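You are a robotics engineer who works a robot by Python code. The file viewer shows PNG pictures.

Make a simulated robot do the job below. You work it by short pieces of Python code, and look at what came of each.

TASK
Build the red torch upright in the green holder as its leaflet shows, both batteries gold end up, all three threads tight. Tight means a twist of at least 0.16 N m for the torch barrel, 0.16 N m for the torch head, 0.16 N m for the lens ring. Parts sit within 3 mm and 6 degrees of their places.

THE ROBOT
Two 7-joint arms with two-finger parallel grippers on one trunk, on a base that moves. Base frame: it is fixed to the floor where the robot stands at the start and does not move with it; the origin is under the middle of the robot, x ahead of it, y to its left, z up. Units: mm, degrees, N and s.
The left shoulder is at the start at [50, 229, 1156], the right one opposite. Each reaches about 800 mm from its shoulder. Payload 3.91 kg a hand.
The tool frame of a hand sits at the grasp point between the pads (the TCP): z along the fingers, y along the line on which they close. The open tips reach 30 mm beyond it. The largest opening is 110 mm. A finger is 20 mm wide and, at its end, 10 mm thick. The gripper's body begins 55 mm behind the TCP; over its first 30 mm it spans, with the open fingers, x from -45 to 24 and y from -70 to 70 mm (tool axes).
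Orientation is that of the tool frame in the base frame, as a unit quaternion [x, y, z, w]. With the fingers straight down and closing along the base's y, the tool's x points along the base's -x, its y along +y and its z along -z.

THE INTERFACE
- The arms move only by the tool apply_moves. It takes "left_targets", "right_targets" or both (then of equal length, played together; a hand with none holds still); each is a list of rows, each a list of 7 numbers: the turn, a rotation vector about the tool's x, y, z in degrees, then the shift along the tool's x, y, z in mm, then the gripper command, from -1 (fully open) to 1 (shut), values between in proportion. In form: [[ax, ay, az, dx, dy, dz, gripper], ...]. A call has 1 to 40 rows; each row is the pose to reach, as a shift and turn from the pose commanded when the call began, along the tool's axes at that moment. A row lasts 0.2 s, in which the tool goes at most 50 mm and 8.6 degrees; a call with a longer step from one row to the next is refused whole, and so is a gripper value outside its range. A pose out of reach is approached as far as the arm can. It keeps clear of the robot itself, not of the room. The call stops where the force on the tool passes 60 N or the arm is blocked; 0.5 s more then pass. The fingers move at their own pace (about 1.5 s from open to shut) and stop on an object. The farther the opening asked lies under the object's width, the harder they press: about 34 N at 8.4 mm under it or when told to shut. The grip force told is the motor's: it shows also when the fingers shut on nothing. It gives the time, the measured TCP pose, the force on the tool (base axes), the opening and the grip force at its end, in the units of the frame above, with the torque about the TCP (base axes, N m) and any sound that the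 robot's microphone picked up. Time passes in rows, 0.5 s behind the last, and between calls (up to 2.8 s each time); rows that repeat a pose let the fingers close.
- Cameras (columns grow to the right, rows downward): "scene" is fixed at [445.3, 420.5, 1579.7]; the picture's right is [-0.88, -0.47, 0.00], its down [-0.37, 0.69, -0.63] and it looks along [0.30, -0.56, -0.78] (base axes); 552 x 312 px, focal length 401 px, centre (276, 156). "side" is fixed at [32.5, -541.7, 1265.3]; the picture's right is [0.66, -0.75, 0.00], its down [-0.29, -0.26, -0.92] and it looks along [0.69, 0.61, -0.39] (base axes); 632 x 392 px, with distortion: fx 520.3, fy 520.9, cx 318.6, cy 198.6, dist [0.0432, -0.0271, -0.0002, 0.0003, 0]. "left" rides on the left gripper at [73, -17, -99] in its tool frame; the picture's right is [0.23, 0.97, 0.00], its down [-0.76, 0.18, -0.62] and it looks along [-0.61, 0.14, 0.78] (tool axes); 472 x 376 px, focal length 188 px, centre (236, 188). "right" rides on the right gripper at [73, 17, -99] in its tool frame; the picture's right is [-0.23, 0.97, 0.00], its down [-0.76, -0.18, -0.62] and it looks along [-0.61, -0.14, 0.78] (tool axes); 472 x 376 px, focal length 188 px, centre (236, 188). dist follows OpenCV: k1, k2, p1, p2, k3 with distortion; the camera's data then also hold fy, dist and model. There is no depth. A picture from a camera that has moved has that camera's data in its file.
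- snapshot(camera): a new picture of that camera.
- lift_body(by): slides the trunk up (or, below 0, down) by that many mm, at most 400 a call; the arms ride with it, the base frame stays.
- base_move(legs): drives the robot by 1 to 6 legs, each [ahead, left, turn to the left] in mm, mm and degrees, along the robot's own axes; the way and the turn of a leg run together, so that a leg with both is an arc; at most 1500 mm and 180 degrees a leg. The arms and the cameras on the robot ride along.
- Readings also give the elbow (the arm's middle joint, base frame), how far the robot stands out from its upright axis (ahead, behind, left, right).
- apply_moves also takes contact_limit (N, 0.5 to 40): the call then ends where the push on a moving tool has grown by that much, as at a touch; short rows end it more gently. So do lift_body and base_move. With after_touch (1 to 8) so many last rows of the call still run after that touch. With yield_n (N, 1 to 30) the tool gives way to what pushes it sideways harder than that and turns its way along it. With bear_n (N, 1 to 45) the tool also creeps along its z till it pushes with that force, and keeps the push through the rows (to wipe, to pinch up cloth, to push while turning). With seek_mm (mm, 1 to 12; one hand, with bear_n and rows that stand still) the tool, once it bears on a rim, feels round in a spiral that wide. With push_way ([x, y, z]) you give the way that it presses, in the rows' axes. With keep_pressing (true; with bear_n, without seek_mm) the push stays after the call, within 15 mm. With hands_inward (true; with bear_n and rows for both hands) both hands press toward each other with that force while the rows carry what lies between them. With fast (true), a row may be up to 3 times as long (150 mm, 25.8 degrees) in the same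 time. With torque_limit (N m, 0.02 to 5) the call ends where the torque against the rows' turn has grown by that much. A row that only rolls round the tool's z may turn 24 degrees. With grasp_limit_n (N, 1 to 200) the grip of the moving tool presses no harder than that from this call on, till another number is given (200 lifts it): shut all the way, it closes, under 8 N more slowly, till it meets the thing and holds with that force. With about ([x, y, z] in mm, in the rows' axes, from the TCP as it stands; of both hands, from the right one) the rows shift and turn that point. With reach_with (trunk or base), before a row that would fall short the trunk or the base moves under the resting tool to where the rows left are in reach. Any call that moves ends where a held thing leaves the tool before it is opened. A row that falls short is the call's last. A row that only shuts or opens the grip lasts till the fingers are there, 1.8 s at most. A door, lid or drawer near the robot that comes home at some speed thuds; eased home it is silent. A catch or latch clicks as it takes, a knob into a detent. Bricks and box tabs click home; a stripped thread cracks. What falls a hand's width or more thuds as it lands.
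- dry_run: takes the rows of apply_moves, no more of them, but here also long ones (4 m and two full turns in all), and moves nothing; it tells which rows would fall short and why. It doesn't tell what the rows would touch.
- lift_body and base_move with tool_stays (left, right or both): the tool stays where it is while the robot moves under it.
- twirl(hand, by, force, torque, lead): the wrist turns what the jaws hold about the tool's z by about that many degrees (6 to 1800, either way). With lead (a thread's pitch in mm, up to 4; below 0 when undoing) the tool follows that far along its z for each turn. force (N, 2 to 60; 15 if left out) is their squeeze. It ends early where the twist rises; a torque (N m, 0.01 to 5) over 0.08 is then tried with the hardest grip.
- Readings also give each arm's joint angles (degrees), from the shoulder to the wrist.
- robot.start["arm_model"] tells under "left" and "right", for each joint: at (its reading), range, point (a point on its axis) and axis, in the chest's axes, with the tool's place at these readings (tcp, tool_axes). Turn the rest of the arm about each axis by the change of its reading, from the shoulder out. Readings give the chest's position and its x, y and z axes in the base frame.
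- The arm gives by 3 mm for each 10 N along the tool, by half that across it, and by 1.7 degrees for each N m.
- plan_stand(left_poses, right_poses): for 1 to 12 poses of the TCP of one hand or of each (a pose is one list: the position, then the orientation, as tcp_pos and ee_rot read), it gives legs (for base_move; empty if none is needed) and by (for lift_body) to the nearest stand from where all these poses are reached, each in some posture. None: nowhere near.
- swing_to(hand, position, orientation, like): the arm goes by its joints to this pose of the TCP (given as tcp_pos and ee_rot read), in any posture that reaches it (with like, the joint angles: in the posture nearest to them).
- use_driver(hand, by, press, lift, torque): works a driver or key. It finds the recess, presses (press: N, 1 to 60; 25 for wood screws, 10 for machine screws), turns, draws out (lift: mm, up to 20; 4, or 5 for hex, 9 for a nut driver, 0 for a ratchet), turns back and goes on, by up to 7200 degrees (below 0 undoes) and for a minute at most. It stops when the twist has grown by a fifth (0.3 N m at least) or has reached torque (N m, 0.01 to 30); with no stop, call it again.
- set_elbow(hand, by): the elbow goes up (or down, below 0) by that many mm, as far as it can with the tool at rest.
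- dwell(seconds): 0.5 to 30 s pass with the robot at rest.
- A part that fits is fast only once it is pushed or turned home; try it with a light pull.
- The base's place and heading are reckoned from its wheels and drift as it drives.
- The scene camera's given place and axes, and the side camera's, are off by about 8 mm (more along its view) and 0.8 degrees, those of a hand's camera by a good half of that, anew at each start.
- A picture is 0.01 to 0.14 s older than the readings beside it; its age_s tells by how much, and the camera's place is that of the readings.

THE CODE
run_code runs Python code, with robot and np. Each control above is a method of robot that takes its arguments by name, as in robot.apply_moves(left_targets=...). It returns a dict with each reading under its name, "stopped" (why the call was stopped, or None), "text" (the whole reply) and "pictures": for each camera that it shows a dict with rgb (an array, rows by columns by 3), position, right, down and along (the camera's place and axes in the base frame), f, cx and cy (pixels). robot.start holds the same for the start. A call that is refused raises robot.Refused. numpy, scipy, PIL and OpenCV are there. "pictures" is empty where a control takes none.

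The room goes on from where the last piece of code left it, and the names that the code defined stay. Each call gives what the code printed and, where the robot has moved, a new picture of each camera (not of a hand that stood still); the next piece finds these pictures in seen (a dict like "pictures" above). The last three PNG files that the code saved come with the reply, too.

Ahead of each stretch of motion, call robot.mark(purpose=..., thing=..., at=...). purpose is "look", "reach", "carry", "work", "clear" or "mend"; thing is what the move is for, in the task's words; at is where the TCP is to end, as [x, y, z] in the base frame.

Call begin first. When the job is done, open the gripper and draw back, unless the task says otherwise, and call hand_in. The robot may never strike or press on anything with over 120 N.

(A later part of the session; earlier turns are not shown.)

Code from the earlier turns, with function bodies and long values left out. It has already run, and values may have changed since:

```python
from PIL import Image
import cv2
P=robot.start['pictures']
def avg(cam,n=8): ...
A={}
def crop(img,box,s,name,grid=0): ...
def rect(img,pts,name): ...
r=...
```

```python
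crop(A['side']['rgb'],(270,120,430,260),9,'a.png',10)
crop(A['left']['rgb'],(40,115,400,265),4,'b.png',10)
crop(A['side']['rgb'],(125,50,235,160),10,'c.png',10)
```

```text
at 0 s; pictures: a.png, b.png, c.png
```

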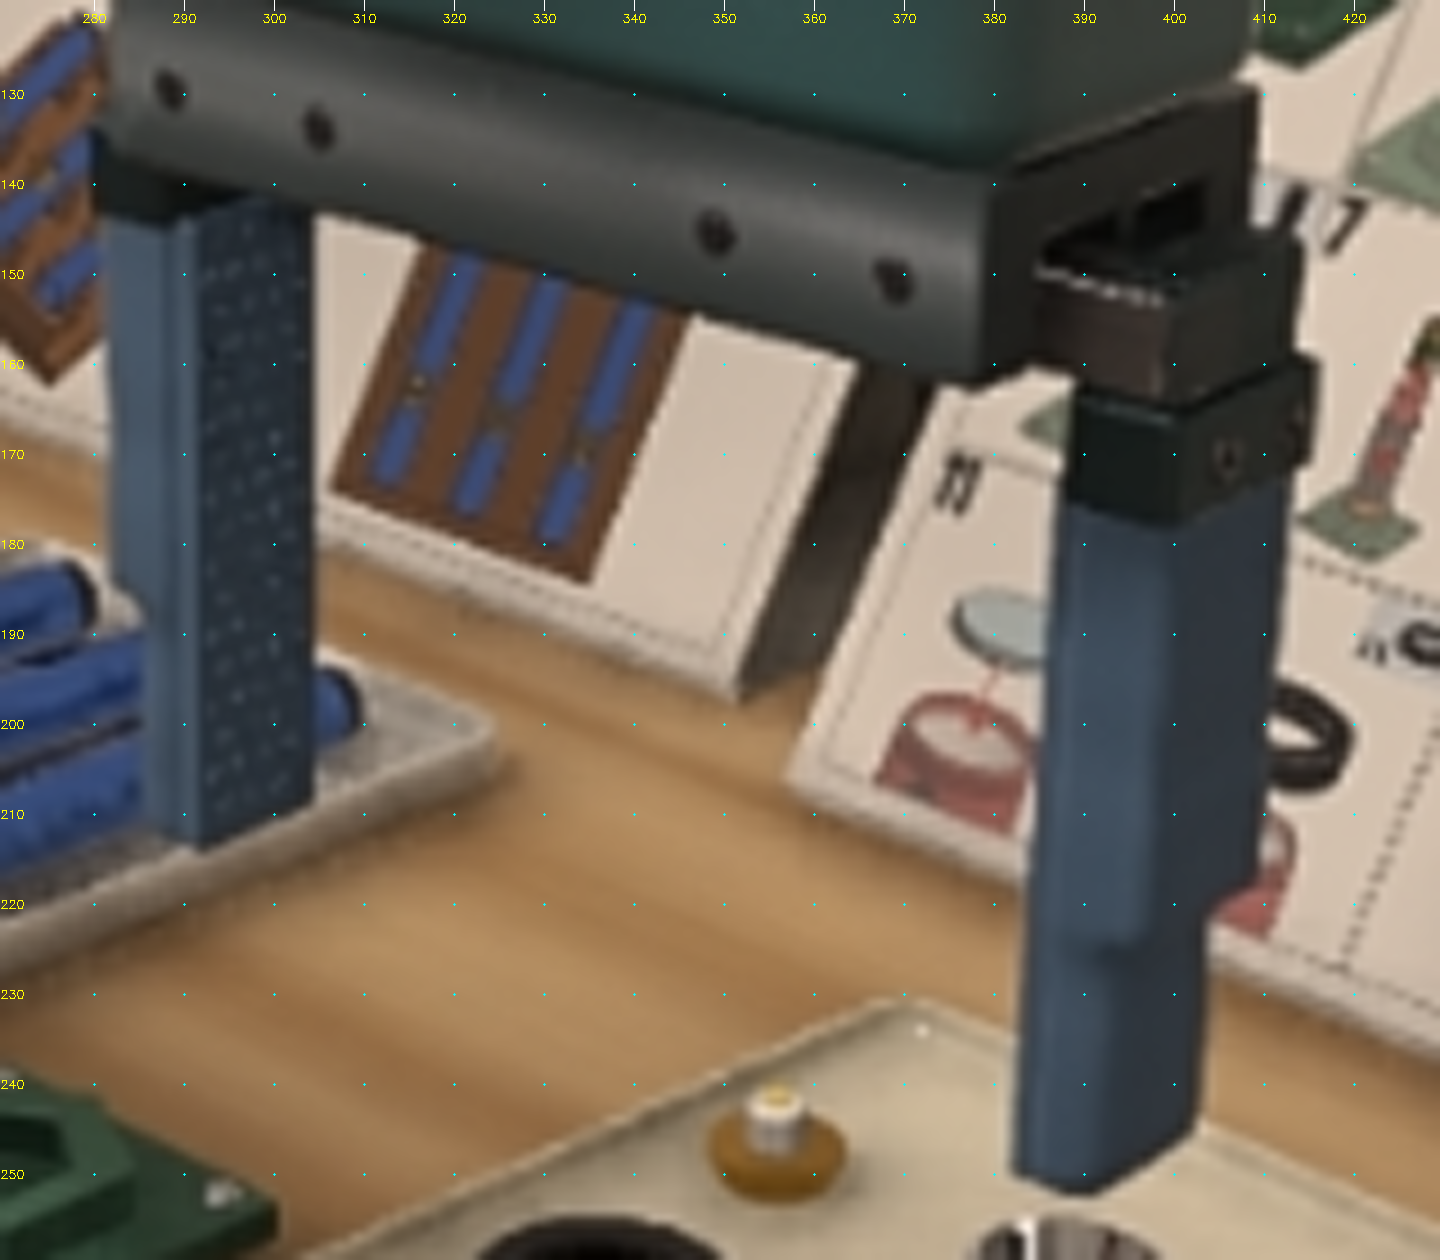

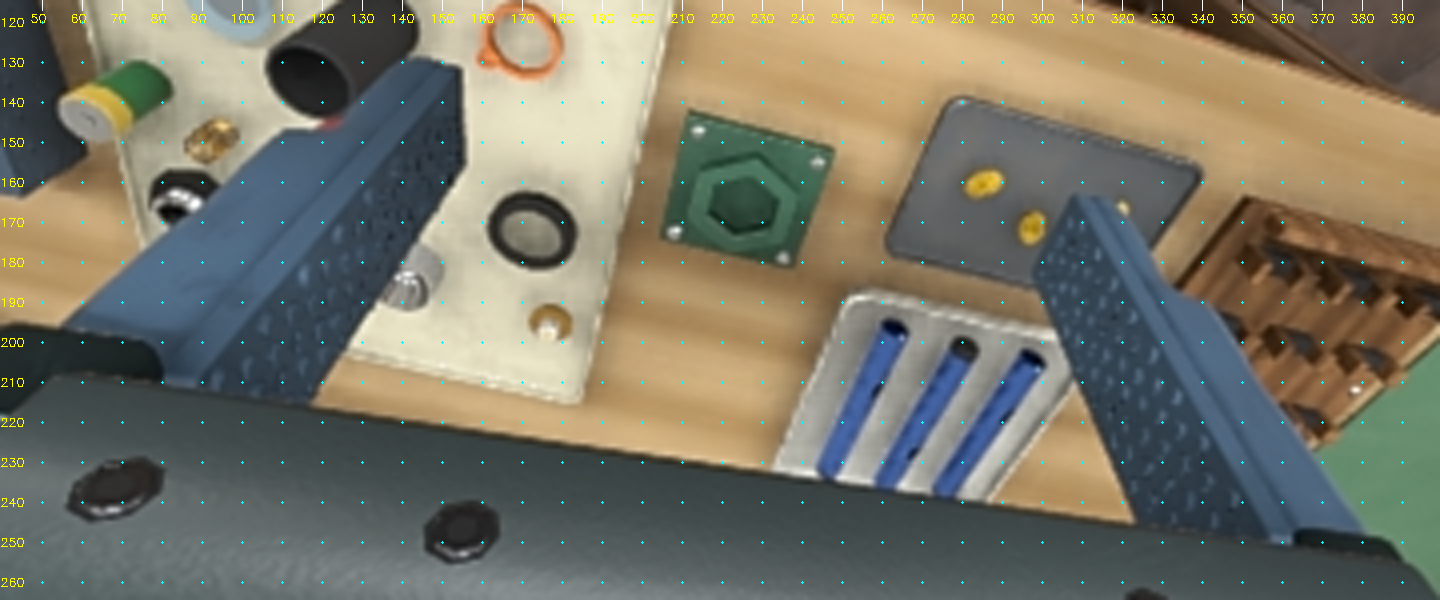

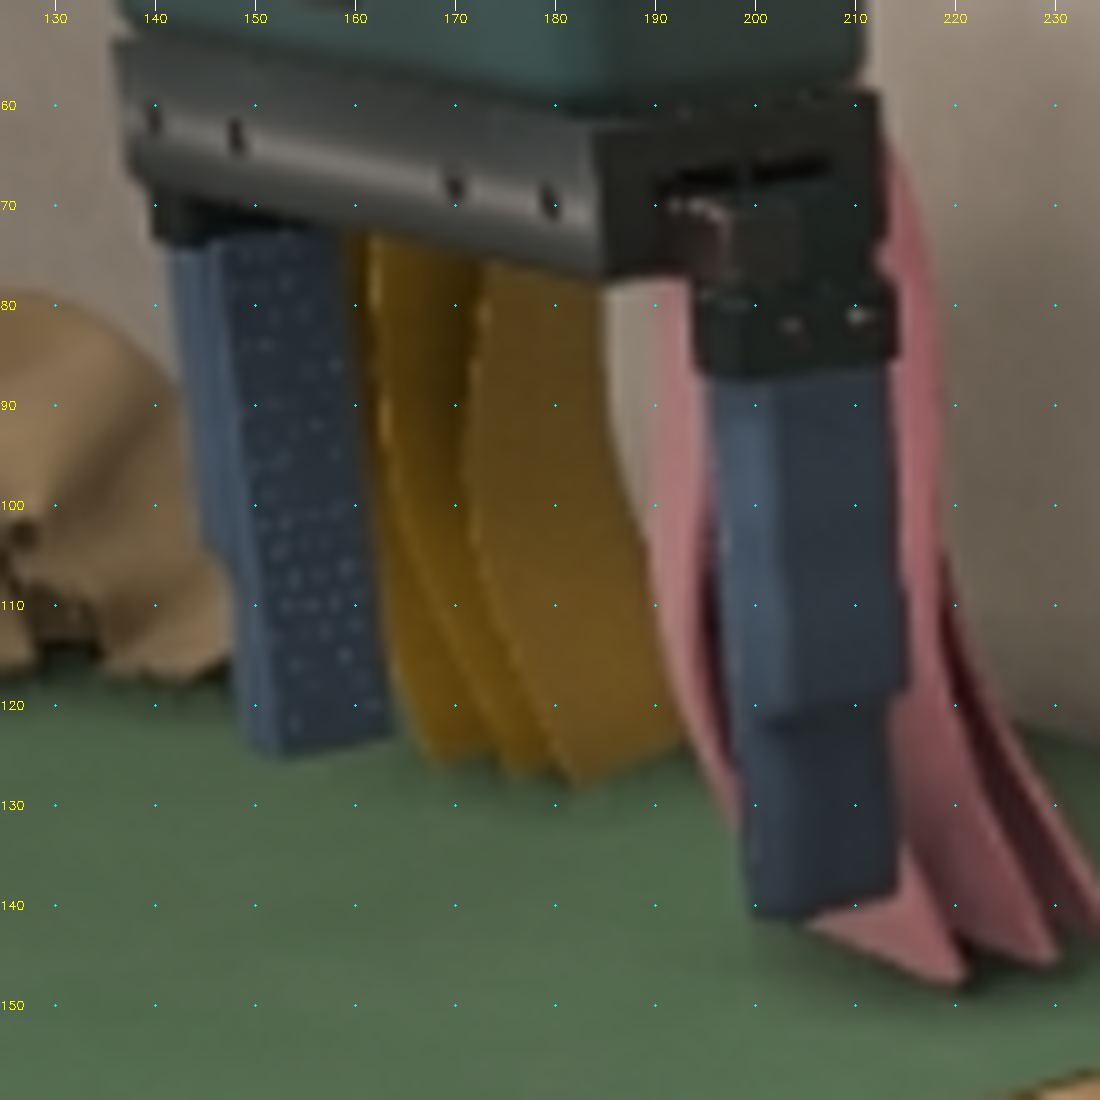

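```python
crop(A['right']['rgb'],(80,125,400,265),5,'a.png',10)
crop(A['scene']['rgb'],(350,150,430,270),10,'b.png',10)
crop(A['scene']['rgb'],(450,20,540,120),10,'c.png',10)
```

```text
at 0 s; pictures: a.png, b.png, c.png
```

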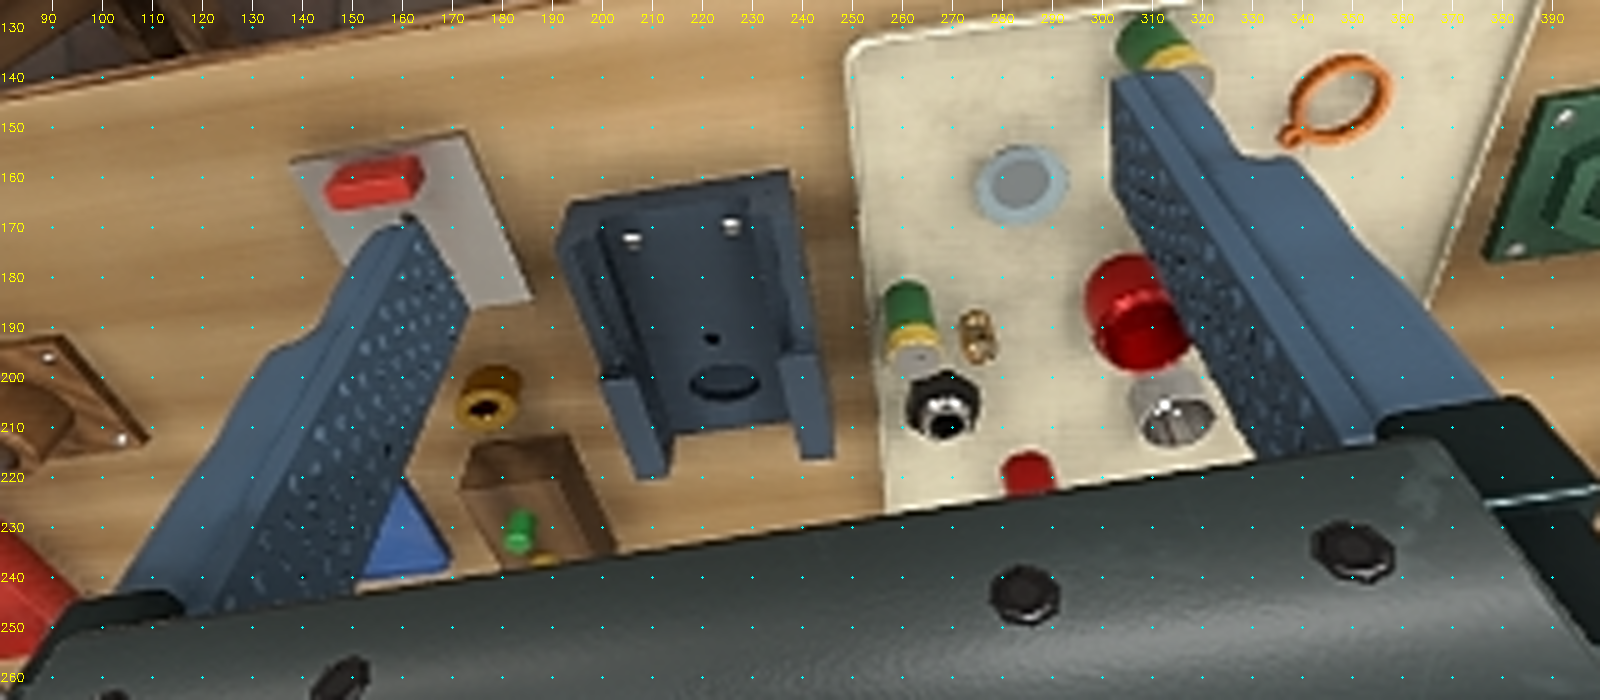

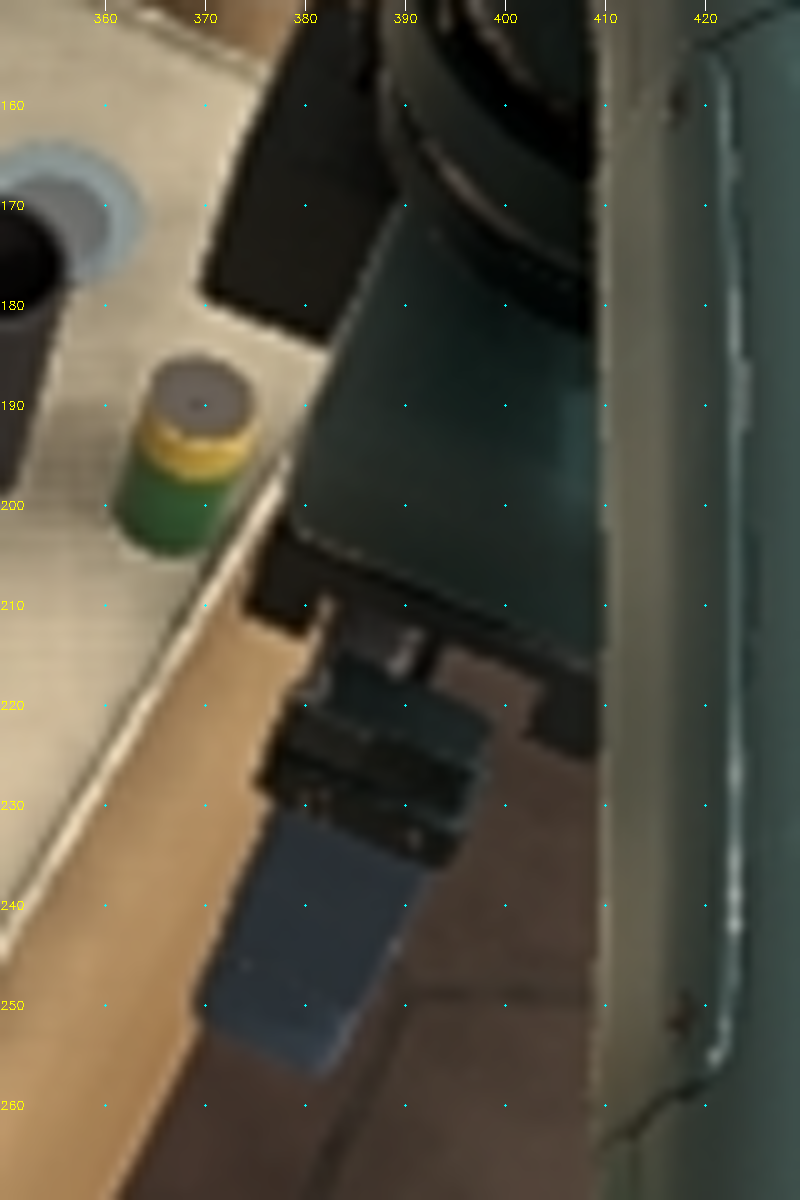

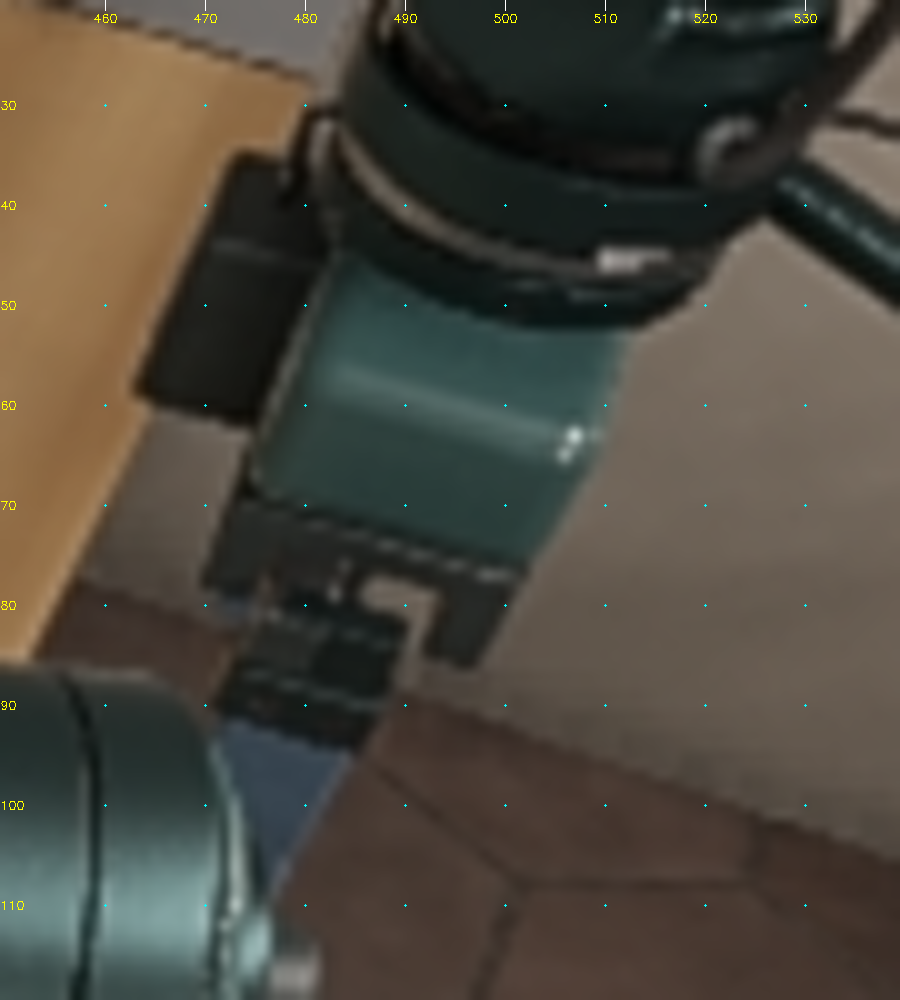

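```python
from scipy.spatial.transform import Rotation as Rot
from scipy.optimize import least_squares
S=robot.start
print(S['left_joint angles'],S['left_ee_rot'],S['left_tcp_pos'])
CAMS=['scene','side','left','right']
corr={c:np.zeros(6) for c in CAMS}
def campose(p,c):
    R=np.array([p['right'],p['down'],p['along']]).T
    u,_,vt=np.linalg.svd(R); R=u@vt
    return np.array(p['position'])+R@c[:3], R@Rot.from_rotvec(np.radians(c[3:6])).as_matrix()
def proj(p,X,c=None):
    if c is None: c=corr[p['name']]
    t,R=campose(p,c); Y=(np.asarray(X,float)-t)@R
    x=Y[...,0]/Y[...,2]; y=Y[...,1]/Y[...,2]
    if 'dist' in p:
        k1,k2,p1,p2,k3=p['dist']; r2=x*x+y*y; k=1+k1*r2+k2*r2*r2
        x,y=x*k+2*p1*x*y+p2*(r2+2*x*x), y*k+p1*(r2+2*y*y)+2*p2*x*y
    return np.stack([p['f']*x+p['cx'],p.get('fy',p['f'])*y+p['cy']],-1)
def ray(p,uv):
    t,R=campose(p,corr[p['name']])
    K=np.array([[p['f'],0,p['cx']],[0,p.get('fy',p['f']),p['cy']],[0,0,1]])
    xy=cv2.undistortPoints(np.array([[uv]],float),K,np.array(p.get('dist',np.zeros(5))))[0,0]
    d=R@np.array([xy[0],xy[1],1]); return t,d/np.linalg.norm(d)
def atz(p,uv,z):
    t,d=ray(p,uv); return t+d*(z-t[2])/d[2]
for c in CAMS: A[c]['name']=c
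def px(o,X,Y): return np.array([o[0]+X/o[2],o[1]+Y/o[2]])
O={'side':(225,205,6),'scene':(215,95,7),'left':(40,50,7),'right':(240,105,8)}
raw={
'S1':dict(side=(90,287),scene=(500,1281),left=(1431,738),right=(1506,305)),
'S2':dict(side=(237,370),scene=(617,1083),left=(1222,684),right=(1224,347)),
'S3':dict(side=(418,286),scene=(418,973),left=(1181,860),right=(1146,559)),
'S4':dict(scene=(291,1156),left=(1371,906),right=(1396,528)),
'b1':dict(side=(522,601),scene=(1084,665),left=(532,342)),
'b2':dict(side=(1215,590),scene=(891,284),left=(152,662),right=(187,737)),
'lens':dict(side=(844,720),scene=(985,533),left=(398,452),right=(355,456)),
'ring':dict(side=(406,545),scene=(840,874),left=(915,526),right=(866,320)),
'lamp':dict(side=(787,222),scene=(271,658),left=(958,1039)),
'sleeve':dict(side=(637,393),scene=(934,566),left=(541,598)),
'cap':dict(side=(1317,535),scene=(689,273),right=(231,840),left=(300,826)),
'barrel':dict(side=(1345,77),scene=(460,100)),
'head':dict(side=(877,416),scene=(721,500),right=(548,700)),
'refl':dict(side=(982,335),scene=(470,480),right=(604,835)),
'bez':dict(side=(672,360),scene=(490,738),left=(931,858)),
'C1':dict(side=(55,289),scene=(511,1320),left=(1462,720),right=(1546,276)),
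'C2':dict(side=(240,400),scene=(657,1074),left=(1205,652),right=(1192,319)),
'C3':dict(side=(457,291),scene=(408,942),left=(1156,872),right=(1107,580)),
'C4':dict(scene=(254,1166),left=(1390,924),right=(1412,541)),
}
OBS=[(n,A[c],px(O[c],*xy),.4) for n,d in raw.items() for c,xy in d.items()]
def tool2w(r,h,v): return np.array(r[h+'_tcp_pos'])+Rot.from_quat(r[h+'_ee_rot']).apply(v)
KN=[]
def kn(p,o,xy,r,h,v,s=.7): KN.append((p,px(o,*xy),tool2w(r,h,v),s))
for xy,o,v in [((808,572),(40,50,7),(10,-55,30)),((817,742),(40,50,7),(-10,-55,30)),((1075,195),(40,115,4),(10,55,30)),((1032,268),(40,115,4),(-10,55,30))]: kn(A['left'],o,xy,S,'left',v)
for xy,o,v in [((499,287),(240,105,8),(10,55,30)),((499,462),(240,105,8),(-10,55,30)),((415,220),(80,125,5),(10,-55,30)),((471,308),(80,125,5),(-10,-55,30))]: kn(A['right'],o,xy,S,'right',v)
for xy,v in [((200,853),(10,55,30)),((313,803),(-10,55,30)),((1012,1172),(10,-55,30))]: kn(A['side'],(270,120,9),xy,S,'right',v)
for xy,v in [((282,758),(10,55,30)),((393,736),(-10,55,30)),((748,914),(10,-55,30))]: kn(A['side'],(125,50,10),xy,S,'left',v)
for p,uv,X,s in KN: print(p['name'],uv.round(1),(proj(p,X)-uv).round(1))
def tri(obs):
    M=np.zeros((3,3));b=np.zeros(3)
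    for p,uv in obs:
        t,d=ray(p,uv); Q=np.eye(3)-np.outer(d,d); M+=Q;b+=Q@t
    return np.linalg.solve(M,b)
def BA(verbose=True):
    names=list(dict.fromkeys(o[0] for o in OBS))
    X0=np.array([tri([(o[1],o[2]) for o in OBS if o[0]==n]) for n in names])
    sig={'scene':[6,6,10,.6,.6,.6],'side':[6,6,10,.6,.6,.6],'left':[3,3,4,.35,.35,.35],'right':[3,3,4,.35,.35,.35]}
    def res(x):
        C={c:x[6*i:6*i+6] for i,c in enumerate(CAMS)}; X=dict(zip(names,x[24:].reshape(-1,3)))
        r=[(proj(p,X[n],C[p['name']])-uv)/s for n,p,uv,s in OBS]
        r+=[(proj(p,Xk,C[p['name']])-uv)/s for p,uv,Xk,s in KN]
        r+=[C[c]/sig[c] for c in CAMS]
        return np.concatenate(r)
    so=least_squares(res,np.concatenate([corr[c] for c in CAMS]+[X0.ravel()]),loss='soft_l1')
    for i,c in enumerate(CAMS): corr[c]=so.x[6*i:6*i+6]; print(c,corr[c].round(2))
    X=dict(zip(names,so.x[24:].reshape(-1,3)))
    sd=np.sqrt(np.diag(np.linalg.inv(so.jac.T@so.jac)))[24:].reshape(-1,3)
    for n,s in zip(names,sd): print(n,X[n].round(1),s.round(1))
    print('rms',np.sqrt(np.mean(so.fun**2)),np.abs(so.fun).max())
    return X
X=BA()
```

```text
[102.9, 26.6, -83.6, 95.7, -77.1, 100.8, -109.0] [-0.001, 1.0, 0.0, 0.0] [442.6, 79.1, 1091.9]
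left [155.4 131.7] [10.   3.6]
left [156.7 156. ] [8.8 3. ]
left [308.8 163.8] [-2.8  1. ]
left [298. 182.] [-2.4  2.1]
right [302.4 140.9] [ 4.7 -9.2]
right [302.4 162.8] [ 4.6 -6.7]
right [163. 169.] [ 0.8 -6.5]
right [174.2 186.6] [ 0.4 -4.4]
side [292.2 214.8] [2.  0.4]
side [304.8 209.2] [ 2.8 -0.1]
side [382.4 250.2] [ 1.7 -0.7]
side [153.2 125.8] [-0.4  1.8]
side [164.3 123.6] [0.4 1.3]
side [199.8 141.4] [-0.8  0.7]
scene [-3.47 -0.35  2.63 -0.24 -0.09  0.06]
side [ 0.89 -2.47 -5.23 -0.24  0.09 -0.48]
left [ 2.93 -0.27 11.03 -0.1  -0.32  0.17]
right [ 1.15 -4.71 -4.29 -0.04  0.32 -0.14]
S1 [580.3 132.6 788.6] [2.1 1.8 2.8]
S2 [576.8  60.8 788.5] [2.  1.5 2.6]
S3 [648.6  56.5 789.1] [2.5 1.5 2.8]
S4 [653.  128.  789.6] [2.6 1.9 3. ]
b1 [ 501.5 -120.9  829.8] [1.4 1.  2. ]
b2 [ 617.8 -243.   830.3] [2.2 1.3 2.5]
lens [ 553.  -181.   796.5] [1.8 1.1 2.5]
ring [545.9 -38.4 787. ] [1.8 1.1 2.5]
lamp [743.1 -16.8 801. ] [3.1 1.5 3.1]
sleeve [ 554.1 -112.2  860.9] [1.6 1.  1.9]
cap [ 689.  -234.3  807.3] [2.9 1.4 3. ]
barrel [ 764.  -190.6  900.2] [3.  1.5 2.5]
head [ 632.9 -131.2  825.7] [2.2 1.3 2.6]
refl [ 716.5 -109.5  807.2] [2.8 1.4 2.9]
bez [668.2 -31.2 788.4] [2.5 1.3 2.9]
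C1 [572.9 140.8 787.5] [2.1 1.8 2.8]
C2 [568.2  51.9 785.7] [2.  1.5 2.7]
C3 [656.9  48.  787.2] [2.5 1.5 2.9]
C4 [661.  136.  788.3] [2.6 1.9 3. ]
rms 0.6547050039642928 3.7134597279629133
at 0 s; pictures: none, as the robot has not moved
```

```python
for p,uv,Xk,s in KN: print(p['name'],uv.round(1),(proj(p,Xk)-uv).round(1))
def Rdown(yaw): return Rot.from_euler('z',yaw,degrees=True)*Rot.from_quat([0,1,0,0])
def pose(p,yaw): return [float(v) for v in p]+[float(v) for v in Rdown(yaw).as_quat()]
pts=[(689,-234,820),(764,-190,910),(764,-190,1000),(743,-17,820),(743,-17,950),(501,-121,845),(546,-38,813),(615,94,830),(615,94,1030),(716,-110,825)]
for h in ['right','left']:
  for yaw in [0,45,-45]:
    r=robot.plan_stand(**{h+'_poses':[pose(p,yaw) for p in pts]}); print(h,yaw,r['text'])
# table edge
for uv in [(40+560/7,50+20/7),(40+1530/7,50+335/7)]: print(atz(A['left'],uv,780))
print(atz(A['right'],(80,145),780))
Image.fromarray(cv2.resize(A['side']['rgb'],None,fx=2,fy=2,interpolation=cv2.INTER_CUBIC)).save('a.png')
Image.fromarray(cv2.resize(A['right']['rgb'],None,fx=2,fy=2,interpolation=cv2.INTER_CUBIC)).save('b.png')
```

```text
left [155.4 131.7] [ 0.4 -0.6]
left [156.7 156. ] [0.2 1.1]
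left [308.8 163.8] [-0. -1.]
left [298. 182.] [-0.5  1.6]
right [302.4 140.9] [-0.2 -0.9]
right [302.4 162.8] [0.  0.3]
right [163. 169.] [ 0.3 -0.4]
right [174.2 186.6] [-0.4  0.9]
side [292.2 214.8] [0.4 0.3]
side [304.8 209.2] [ 1.1 -0.1]
side [382.4 250.2] [-1.3 -0.2]
side [153.2 125.8] [-0.3  0.3]
side [164.3 123.6] [ 0.4 -0.1]
side [199.8 141.4] [-1.  -0.3]
right 0 legs: [[150.0, 0.0, 0.0], [0.0, 0.0, 30.0]]
by: 0.0
right 45 legs: [[150.0, 0.0, 0.0], [0.0, 0.0, 30.0]]
by: 0.0
right -45 legs: [[150.0, 0.0, 0.0], [0.0, 0.0, 30.0]]
by: 0.0
left 0 legs: [[225.0, -225.0, 0.0], [0.0, 0.0, -15.0]]
by: 0.0
left 45 legs: [[300.0, -150.0, 0.0]]
by: 0.0
left -45 legs: [[300.0, -150.0, 0.0]]
by: 0.0
[ 438.79614344 -127.99801151  780.        ]
[454.82635611 128.90507777 780.        ]
[ 414.81584381 -625.36613591  780.        ]
at 0 s; pictures: scene, side, a.png, b.png
```

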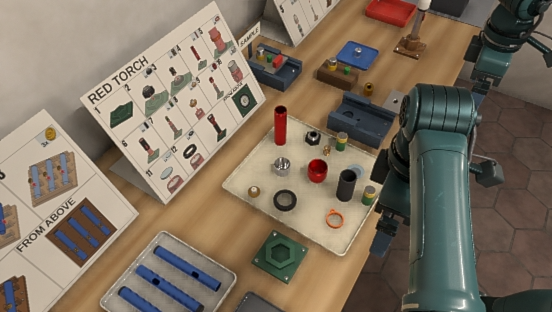

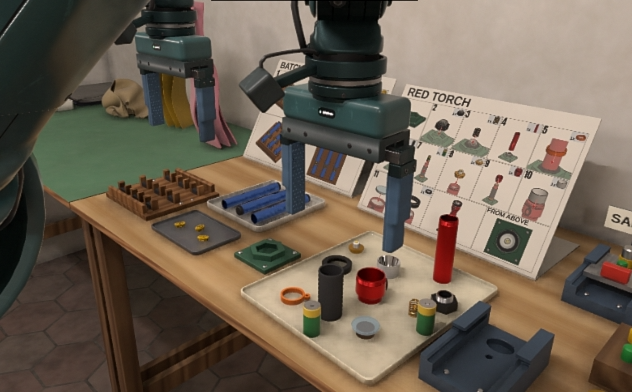

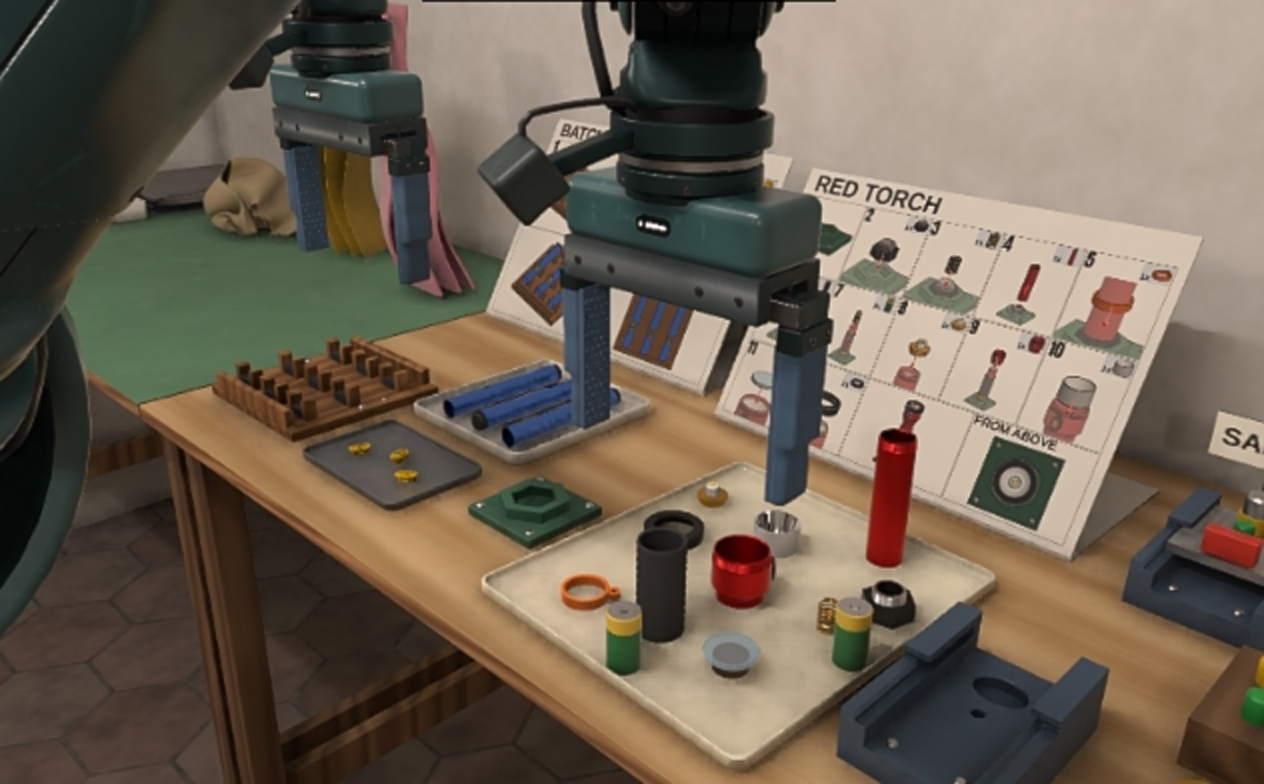

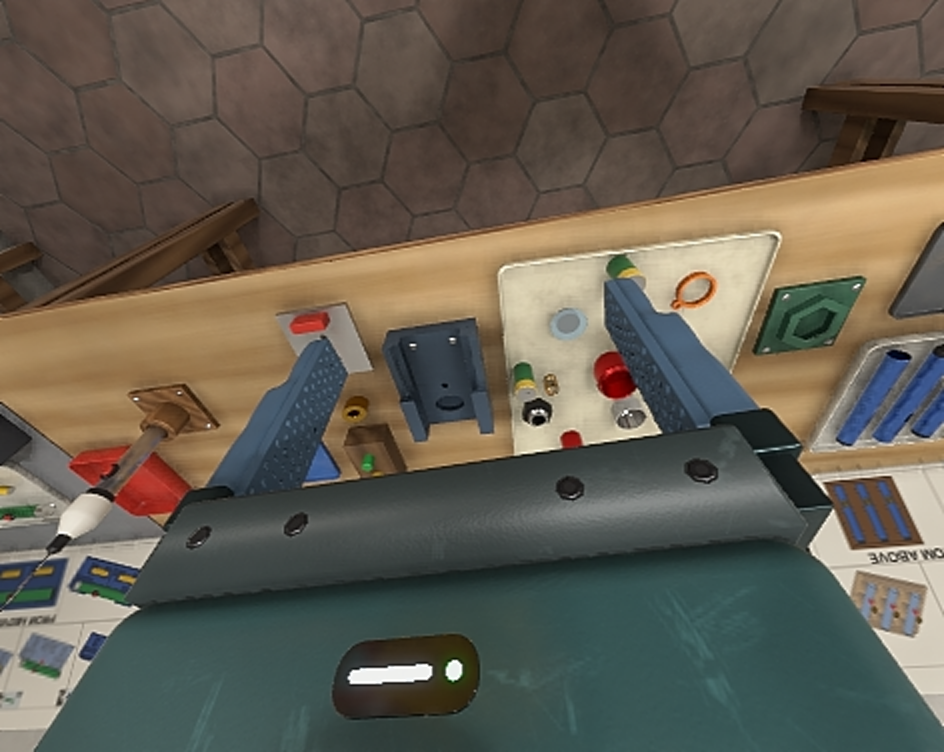

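```python
AM=S['arm_model']['right']
def fk(q,AM=AM):
    T=np.eye(4); pts=[]
    for i in range(7):
        p=np.array(AM['point'][i]); a=np.array(AM['axis'][i]); a=a/np.linalg.norm(a)
        pts.append(T[:3,:3]@p+T[:3,3])
        R=Rot.from_rotvec(a*np.radians(q[i]-AM['at'][i])).as_matrix()
        M=np.eye(4);M[:3,:3]=R;M[:3,3]=p-R@p; T=T@M
    return T[:3,:3]@np.array(AM['tcp'])+T[:3,3], T[:3,:3]@np.array(AM['tool_axes']).T, pts
rng=np.array(AM['range'])
def ik(p,yaw,base,q0,cz=1156):
    Rb=Rot.from_euler('z',base[2],degrees=True)
    pt=Rb.inv().apply(np.array(p)-[base[0],base[1],cz]); Rt=(Rb.inv()*Rdown(yaw)).as_matrix()
    mid=rng.mean(1); half=(rng[:,1]-rng[:,0])/2
    def f(q):
        a,R,_=fk(q); return np.concatenate([a-pt,200*Rot.from_matrix(R@Rt.T).as_rotvec(),.5*((q-mid)/half)**3,.002*(q-q0)])
    s=least_squares(f,np.clip(q0,rng[:,0]+1,rng[:,1]-1),bounds=(rng[:,0],rng[:,1]))
    return s.x,np.linalg.norm(s.fun[:6]),Rb.apply(fk(s.x)[2][3])+[base[0],base[1],cz]
for base in [(55,-40,40),(190,60,0)]:
    print(base); q=np.array(AM['at'])
    for p in pts:
        q,e,el=ik(p,25,base,q); print(p,q.round(0),round(e,1),el.round(0))
print('spring top',tri([(A['side'],px(O['side'],1137,578)),(A['scene'],px(O['scene'],788,370)),(A['left'],px(O['left'],352,712)),(A['right'],px(O['right'],287,718))]))
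for xy in [(1238,540),(1325,628),(1396,600),(1385,535),(1245,600)]: print('side',atz(A['side'],px(O['side'],*xy),797).round(1))
for xy in [(1325,657),(1394,632)]: print('sideb',atz(A['side'],px(O['side'],*xy),782).round(1))
for xy in [(630,318),(670,355),(727,345)]: print('sceneb',atz(A['scene'],px(O['scene'],*xy),782).round(1))
crop(A['side']['rgb'],(400,280,470,330),16,'a.png')
crop(A['side']['rgb'],(480,110,610,280),8,'b.png')
```

```text
(55, -40, 40)
(689, -234, 820) [ -49.  106.    8.   86.  -73.   50. -167.] 0.0 [ 492. -362. 1197.]
(764, -190, 910) [ -66.  110.   43.   69.  -73.   71. -172.] 0.7 [ 513. -329. 1191.]
(764, -190, 1000) [ -51.  110.   40.   69.  -74.   83. -172.] 0.0 [ 503. -337. 1220.]
(743, -17, 820) [ -66.  147.    7.   74.  -31.   36. -169.] 33.1 [ 537. -152. 1244.]
(743, -17, 950) [ -63.  135.   34.   67.  -56.   67. -159.] 0.0 [ 537. -208. 1246.]
(501, -121, 845) [ -39.  111.    3.  130. -103.   51. -112.] 0.0 [ 492. -351. 1228.]
(546, -38, 813) [ -63.  132.   21.  113.  -90.   39. -112.] 0.0 [ 537. -228. 1235.]
(615, 94, 830) [ -66.  147.   28.   92.  -64.   39. -128.] 33.2 [ 535. -146. 1248.]
(615, 94, 1030) [ -55.  142.   48.   87.  -62.   75. -130.] 0.0 [ 522. -183. 1288.]
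(716, -110, 825) [ -66.  130.   16.   77.  -53.   44. -165.] 0.0 [ 539. -240. 1221.]
(190, 60, 0)
(689, -234, 820) [ -66.  147.   23.   92.  -61.   37. -172.] 20.6 [ 489. -331. 1247.]
(764, -190, 910) [ -66.  147.   40.   81.  -63.   55. -172.] 31.6 [ 490. -327. 1251.]
(764, -190, 1000) [ -66.  147.   54.   74.  -65.   75. -172.] 11.1 [ 490. -324. 1255.]
(743, -17, 820) [ -66.  147.   41.  103.  -77.   34. -148.] 137.5 [ 490. -327. 1251.]
(743, -17, 950) [ -66.  147.   57.   97.  -72.   54. -150.] 86.1 [ 490. -324. 1255.]
(501, -121, 845) [ -66.  146.   34.  131. -102.   46. -113.] 0.0 [ 487. -333. 1248.]
(546, -38, 813) [ -66.  147.   37.  125.  -97.   37. -120.] 70.6 [ 490. -328. 1250.]
(615, 94, 830) [ -66.  147.   48.  120.  -88.   34. -125.] 160.5 [ 490. -325. 1253.]
(615, 94, 1030) [ -66.  147.   75.  114.  -73.   62. -128.] 100.3 [ 489. -322. 1261.]
(716, -110, 825) [ -66.  147.   35.   99.  -73.   37. -155.] 75.6 [ 490. -328. 1249.]
spring top [ 640.27197721 -209.38104299  805.46124115]
side [ 686.8 -212.8  797. ]
side [ 666.6 -249.7  797. ]
side [ 690.2 -257.3  797. ]
side [ 715.7 -240.7  797. ]
side [ 663.6 -228.3  797. ]
sideb [ 675.2 -246.7  782. ]
sideb [ 697.5 -254.7  782. ]
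sceneb [ 708.5 -224.2  782. ]
sceneb [ 687.6 -214.8  782. ]
sceneb [ 670.9 -229.1  782. ]
at 0 s; pictures: a.png, b.png
```

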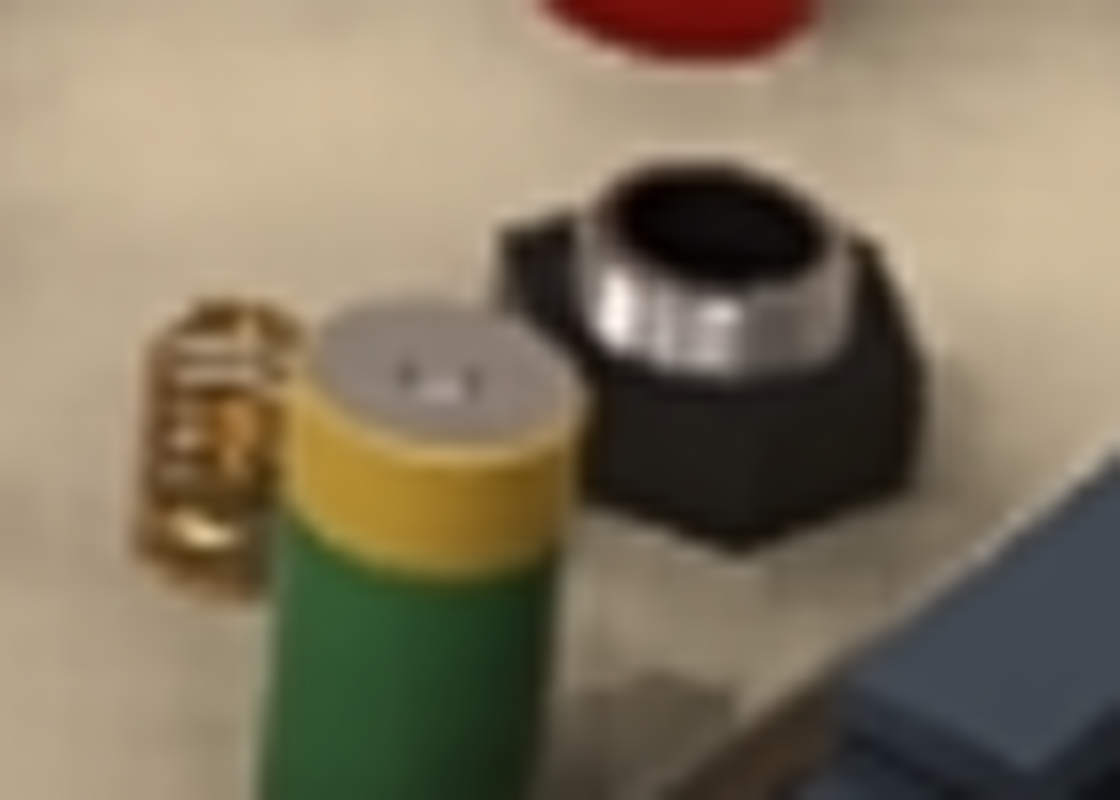

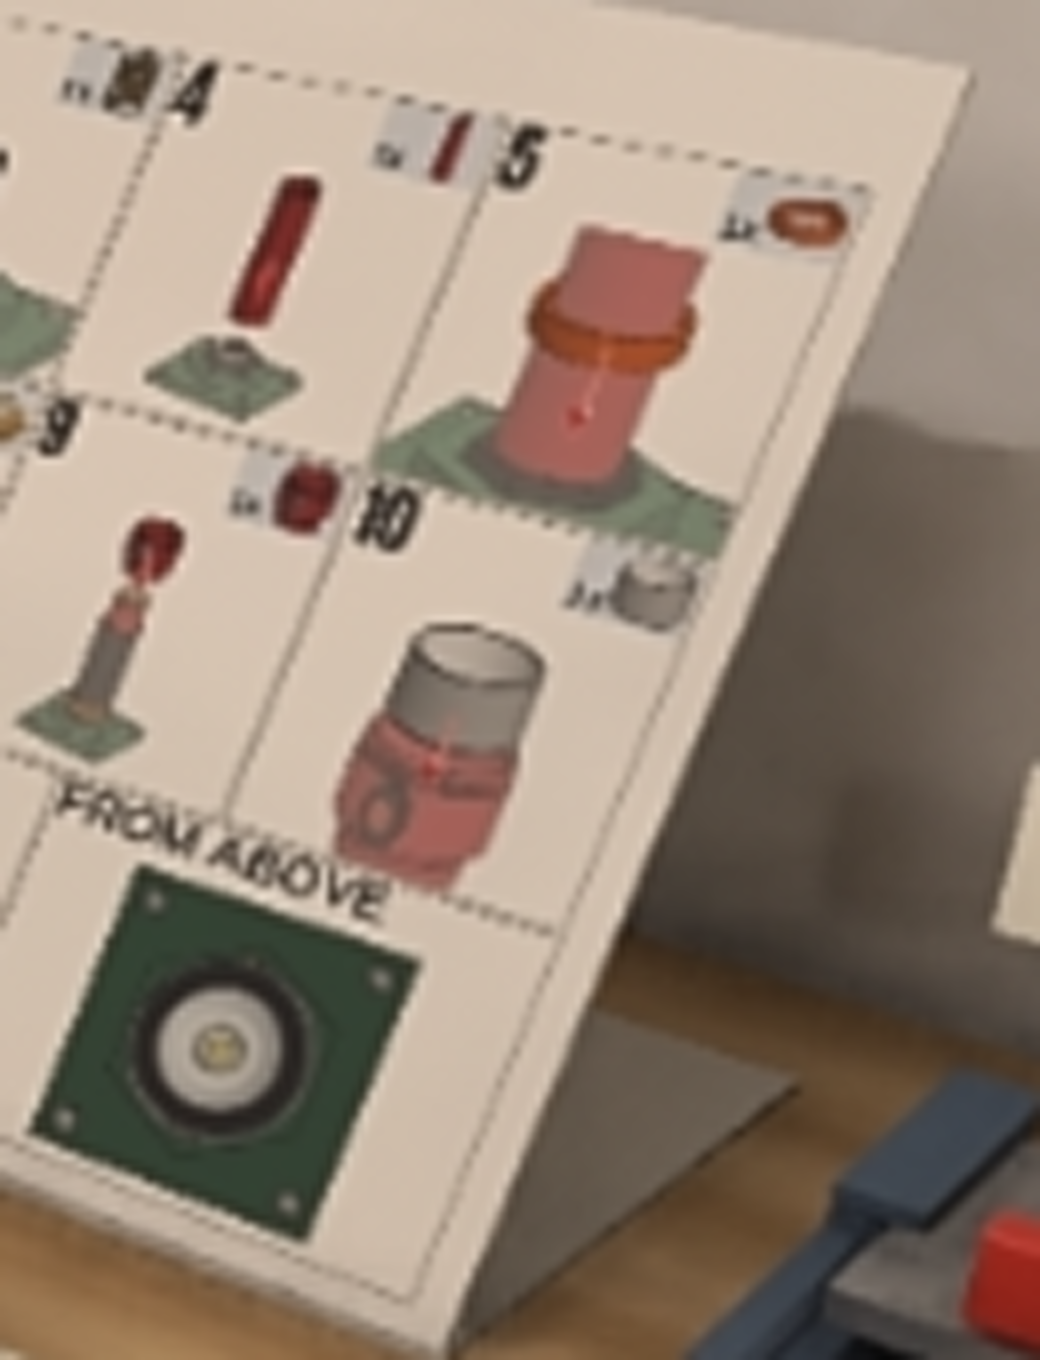

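```python
import time
def ik2(p,yaw,base,q0,cz=1156,w=3):
    Rb=Rot.from_euler('z',base[2],degrees=True)
    pt=Rb.inv().apply(np.array(p)-[base[0],base[1],cz]); Rt=(Rb.inv()*Rdown(yaw)).as_matrix()
    def f(q):
        a,R,_=fk(q); m=np.minimum(q-rng[:,0],rng[:,1]-q)
        return np.concatenate([a-pt,200*Rot.from_matrix(R@Rt.T).as_rotvec(),w*np.exp(-m/20)])
    s=least_squares(f,np.clip(q0,rng[:,0]+1,rng[:,1]-1),bounds=(rng[:,0],rng[:,1]),max_nfev=40)
    return s.x,np.linalg.norm(s.fun[:6]),Rb.apply(fk(s.x)[2][3])+[base[0],base[1],cz]
t=time.time()
for base,cz,q0 in [((55,-10,40),1040,AM['at']),((55,-40,40),1156,[80,40,-80,95,-77,90,-100]),((55,-40,40),1156,[80,40,80,95,77,90,100]),((55,-40,40),1156,[80,40,-80,95,100,-90,80])]:
    print(base,cz); q=np.array(q0,float)
    for p in pts:
        q,e,el=ik2(p,0,base,q,cz); print(p,q.round(0),round(e,1),el.round(0),np.minimum(q-rng[:,0],rng[:,1]-q).min().round(0))
print(time.time()-t)
```

```text
(55, -10, 40) 1040
(689, -234, 820) [  18.  100.  -33.   91.  -81.   75. -145.] 0.0 [ 441. -387. 1084.] 27.0
(764, -190, 910) [ 113.   76. -109.   68.  -86.   95. -149.] 0.0 [ 497. -326. 1070.] 20.0
(764, -190, 1000) [ 131.   70. -120.   61.  -83.  104. -152.] 0.0 [ 499. -309. 1113.] 11.0
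(743, -17, 820) [  94.   59. -103.   70.  -85.   82. -129.] 0.0 [ 540. -235. 1049.] 33.0
(743, -17, 950) [ 116.   56. -114.   67.  -76.   94. -131.] 0.0 [ 532. -230. 1116.] 21.0
(501, -121, 845) [  47.  102.  -52.  137.  -88.   81. -103.] 0.1 [ 417. -406. 1082.] 7.0
(546, -38, 813) [ 91.  79. -98. 122. -94.  84. -96.] 0.0 [ 495. -332. 1038.] 22.0
(615, 94, 830) [  98.   51. -105.   93.  -85.   81.  -99.] 0.0 [ 547. -195. 1065.] 34.0
(615, 94, 1030) [ 130.   44. -117.   83.  -63.   95. -106.] 0.0 [ 514. -187. 1183.] 20.0
(716, -110, 825) [  94.   76. -100.   85.  -88.   84. -132.] 0.0 [ 503. -320. 1044.] 31.0
(55, -40, 40) 1156
(689, -234, 820) [  50.   85.  -74.   86.  -91.   66. -140.] 0.0 [ 467. -395. 1132.] 32.0
(764, -190, 910) [  86.   74.  -96.   69.  -87.   81. -146.] 0.0 [ 508. -341. 1147.] 26.0
(764, -190, 1000) [ 107.   74. -107.   69.  -86.   91. -145.] 0.0 [ 506. -343. 1181.] 24.0
(743, -17, 820) [  76.   50.  -94.   60.  -90.   72. -130.] 0.0 [ 544. -223. 1102.] 42.0
(743, -17, 950) [  96.   54. -104.   67.  -83.   83. -128.] 0.0 [ 545. -241. 1173.] 32.0
(501, -121, 845) [  47.   87.  -74.  130. -109.   71.  -94.] 0.0 [ 461. -401. 1137.] 14.0
(546, -38, 813) [  68.   68.  -93.  113. -108.   71.  -92.] 0.0 [ 515. -319. 1104.] 31.0
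(615, 94, 830) [  79.   43.  -99.   82.  -96.   73. -100.] 0.0 [ 548. -185. 1109.] 42.0
(615, 94, 1030) [ 111.   44. -110.   87.  -75.   86. -101.] 0.0 [ 541. -197. 1235.] 29.0
(716, -110, 825) [  72.   68.  -91.   77.  -93.   71. -130.] 0.0 [ 519. -314. 1114.] 42.0
(55, -40, 40) 1156
(689, -234, 820) [ 86.   6. 112.  86.  93.  68. 127.] 0.0 [ 506.  -25. 1124.] 29.0
(764, -190, 910) [ 93.   8. 106.  69.  81.  76. 145.] 0.0 [ 514.  -37. 1168.] 27.0
(764, -190, 1000) [105.   8. 103.  69.  71.  81. 146.] 0.0 [ 506.  -40. 1229.] 26.0
(743, -17, 820) [ 83.  -7. 108.  60.  87.  70. 167.] 0.1 [ 463.   28. 1111.] 5.0
(743, -17, 950) [ 95. -11. 102.  67.  81.  82. 164.] 0.1 [ 451.   44. 1180.] 8.0
(501, -121, 845) [113. -16. 142. 130. 101.  42. 112.] 0.1 [ 409.   56. 1260.] 5.0
(546, -38, 813) [108. -22. 144. 113.  90.  40. 137.] 0.1 [ 390.   78. 1232.] 1.0
(615, 94, 830) [105. -23. 143.  84.  68.  47. 172.] 9.6 [ 388.   84. 1217.] 0.0
(615, 94, 1030) [131. -23. 141.  91.  55.  65. 172.] 30.3 [ 346.   48. 1334.] 0.0
(716, -110, 825) [ 89.  -4. 116.  77.  85.  64. 148.] 0.0 [ 476.   18. 1144.] 19.0
(55, -40, 40) 1156
(689, -234, 820) [ 48.  85. -71.  86.  89. -66.  40.] 0.0 [ 466. -395. 1131.] 49.0
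(764, -190, 910) [ 87.  74. -96.  69.  93. -81.  34.] 0.0 [ 508. -341. 1148.] 34.0
(764, -190, 1000) [ 107.   74. -107.   69.   94.  -91.   34.] 0.0 [ 506. -343. 1181.] 24.0
(743, -17, 820) [ 75.  50. -93.  60.  89. -73.  50.] 0.0 [ 543. -223. 1100.] 42.0
(743, -17, 950) [  96.   54. -104.   67.   97.  -83.   52.] 0.0 [ 545. -241. 1173.] 32.0
(501, -121, 845) [ 46.  87. -73. 130.  71. -71.  86.] 0.0 [ 461. -401. 1137.] 14.0
(546, -38, 813) [ 67.  68. -92. 113.  72. -72.  87.] 0.0 [ 514. -320. 1102.] 31.0
(615, 94, 830) [ 79.  44. -98.  82.  84. -74.  80.] 0.0 [ 547. -186. 1107.] 41.0
(615, 94, 1030) [ 111.   44. -110.   87.  105.  -86.   79.] 0.0 [ 541. -197. 1234.] 29.0
(716, -110, 825) [ 71.  68. -90.  77.  87. -71.  50.] 0.0 [ 518. -315. 1112.] 44.0
1.9727609157562256
at 0 s; pictures: none, as the robot has not moved
```

```python
LOG=[]
def show(r,h='right'):
    print('stopped:',r['stopped'],'| t',r['time_s'])
    R=Rot.from_quat(r[h+'_ee_rot']); e=(R*Rdown(0).inv()).as_euler('zyx',degrees=True)
    print('tcp',r[h+'_tcp_pos'],'yaw,ty,tx',e.round(2),'open',r[h+'_opening'],'grip',r[h+'_finger_force'])
    print('F',r[h+'_force'],'M',r[h+'_moment'],'q',r[h+'_joint angles'],'chest',r['chest position'])
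    LOG.append(r)
robot.mark(purpose='reach',thing='tail cap',at=[529,7,1074])
r=robot.base_move(legs=[[48,-61,40]])
show(r); print(r['text'])
```

```text
stopped: None | t 2.4
tcp [527.9, 12.6, 1074.3] yaw,ty,tx [40.71  0.   -0.  ] open 109.9 grip 0.0
F [0.6, 0.4, 0.7] M [-0.01, -0.02, 0.0] q [-24.1, 136.7, 27.9, 116.6, -52.9, 69.0, -139.2] chest [65.0, -39.9, 1155.8]
time_s: 2.4
left_tcp_pos: [349.9, 306.8, 1093.1]
left_ee_rot: [-0.347, 0.938, 0.0, 0.001]
left_force: [-0.1, -0.3, 0.1]
left_moment: [-0.01, 0.0, 0.0]
left_opening: 109.8
left_finger_force: 0.0
left_joint angles: [102.9, 26.6, -83.5, 95.7, -77.1, 100.8, -109.0]
left_elbow: [85.6, 438.5, 1223.0]
right_tcp_pos: [527.9, 12.6, 1074.3]
right_ee_rot: [-0.348, 0.938, 0.0, 0.0]
right_force: [0.6, 0.4, 0.7]
right_moment: [-0.01, -0.02, 0.0]
right_opening: 109.9
right_finger_force: 0.0
right_joint angles: [-24.1, 136.7, 27.9, 116.6, -52.9, 69.0, -139.2]
right_elbow: [468.2, -266.2, 1360.5]
trunk travel left (down, up): [-376.0, 127.0]
robot x, y, heading: [64.1, -43.2, 40.6]
stands out: [487.0, 295.0, 411.0, 509.0]
chest position: [65.0, -39.9, 1155.8]
chest axes: [[0.7587, 0.6514, 0.0003], [-0.6514, 0.7587, 0.0], [-0.0002, -0.0002, 1.0]]
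at 2 s; pictures: scene, right, left, side
```

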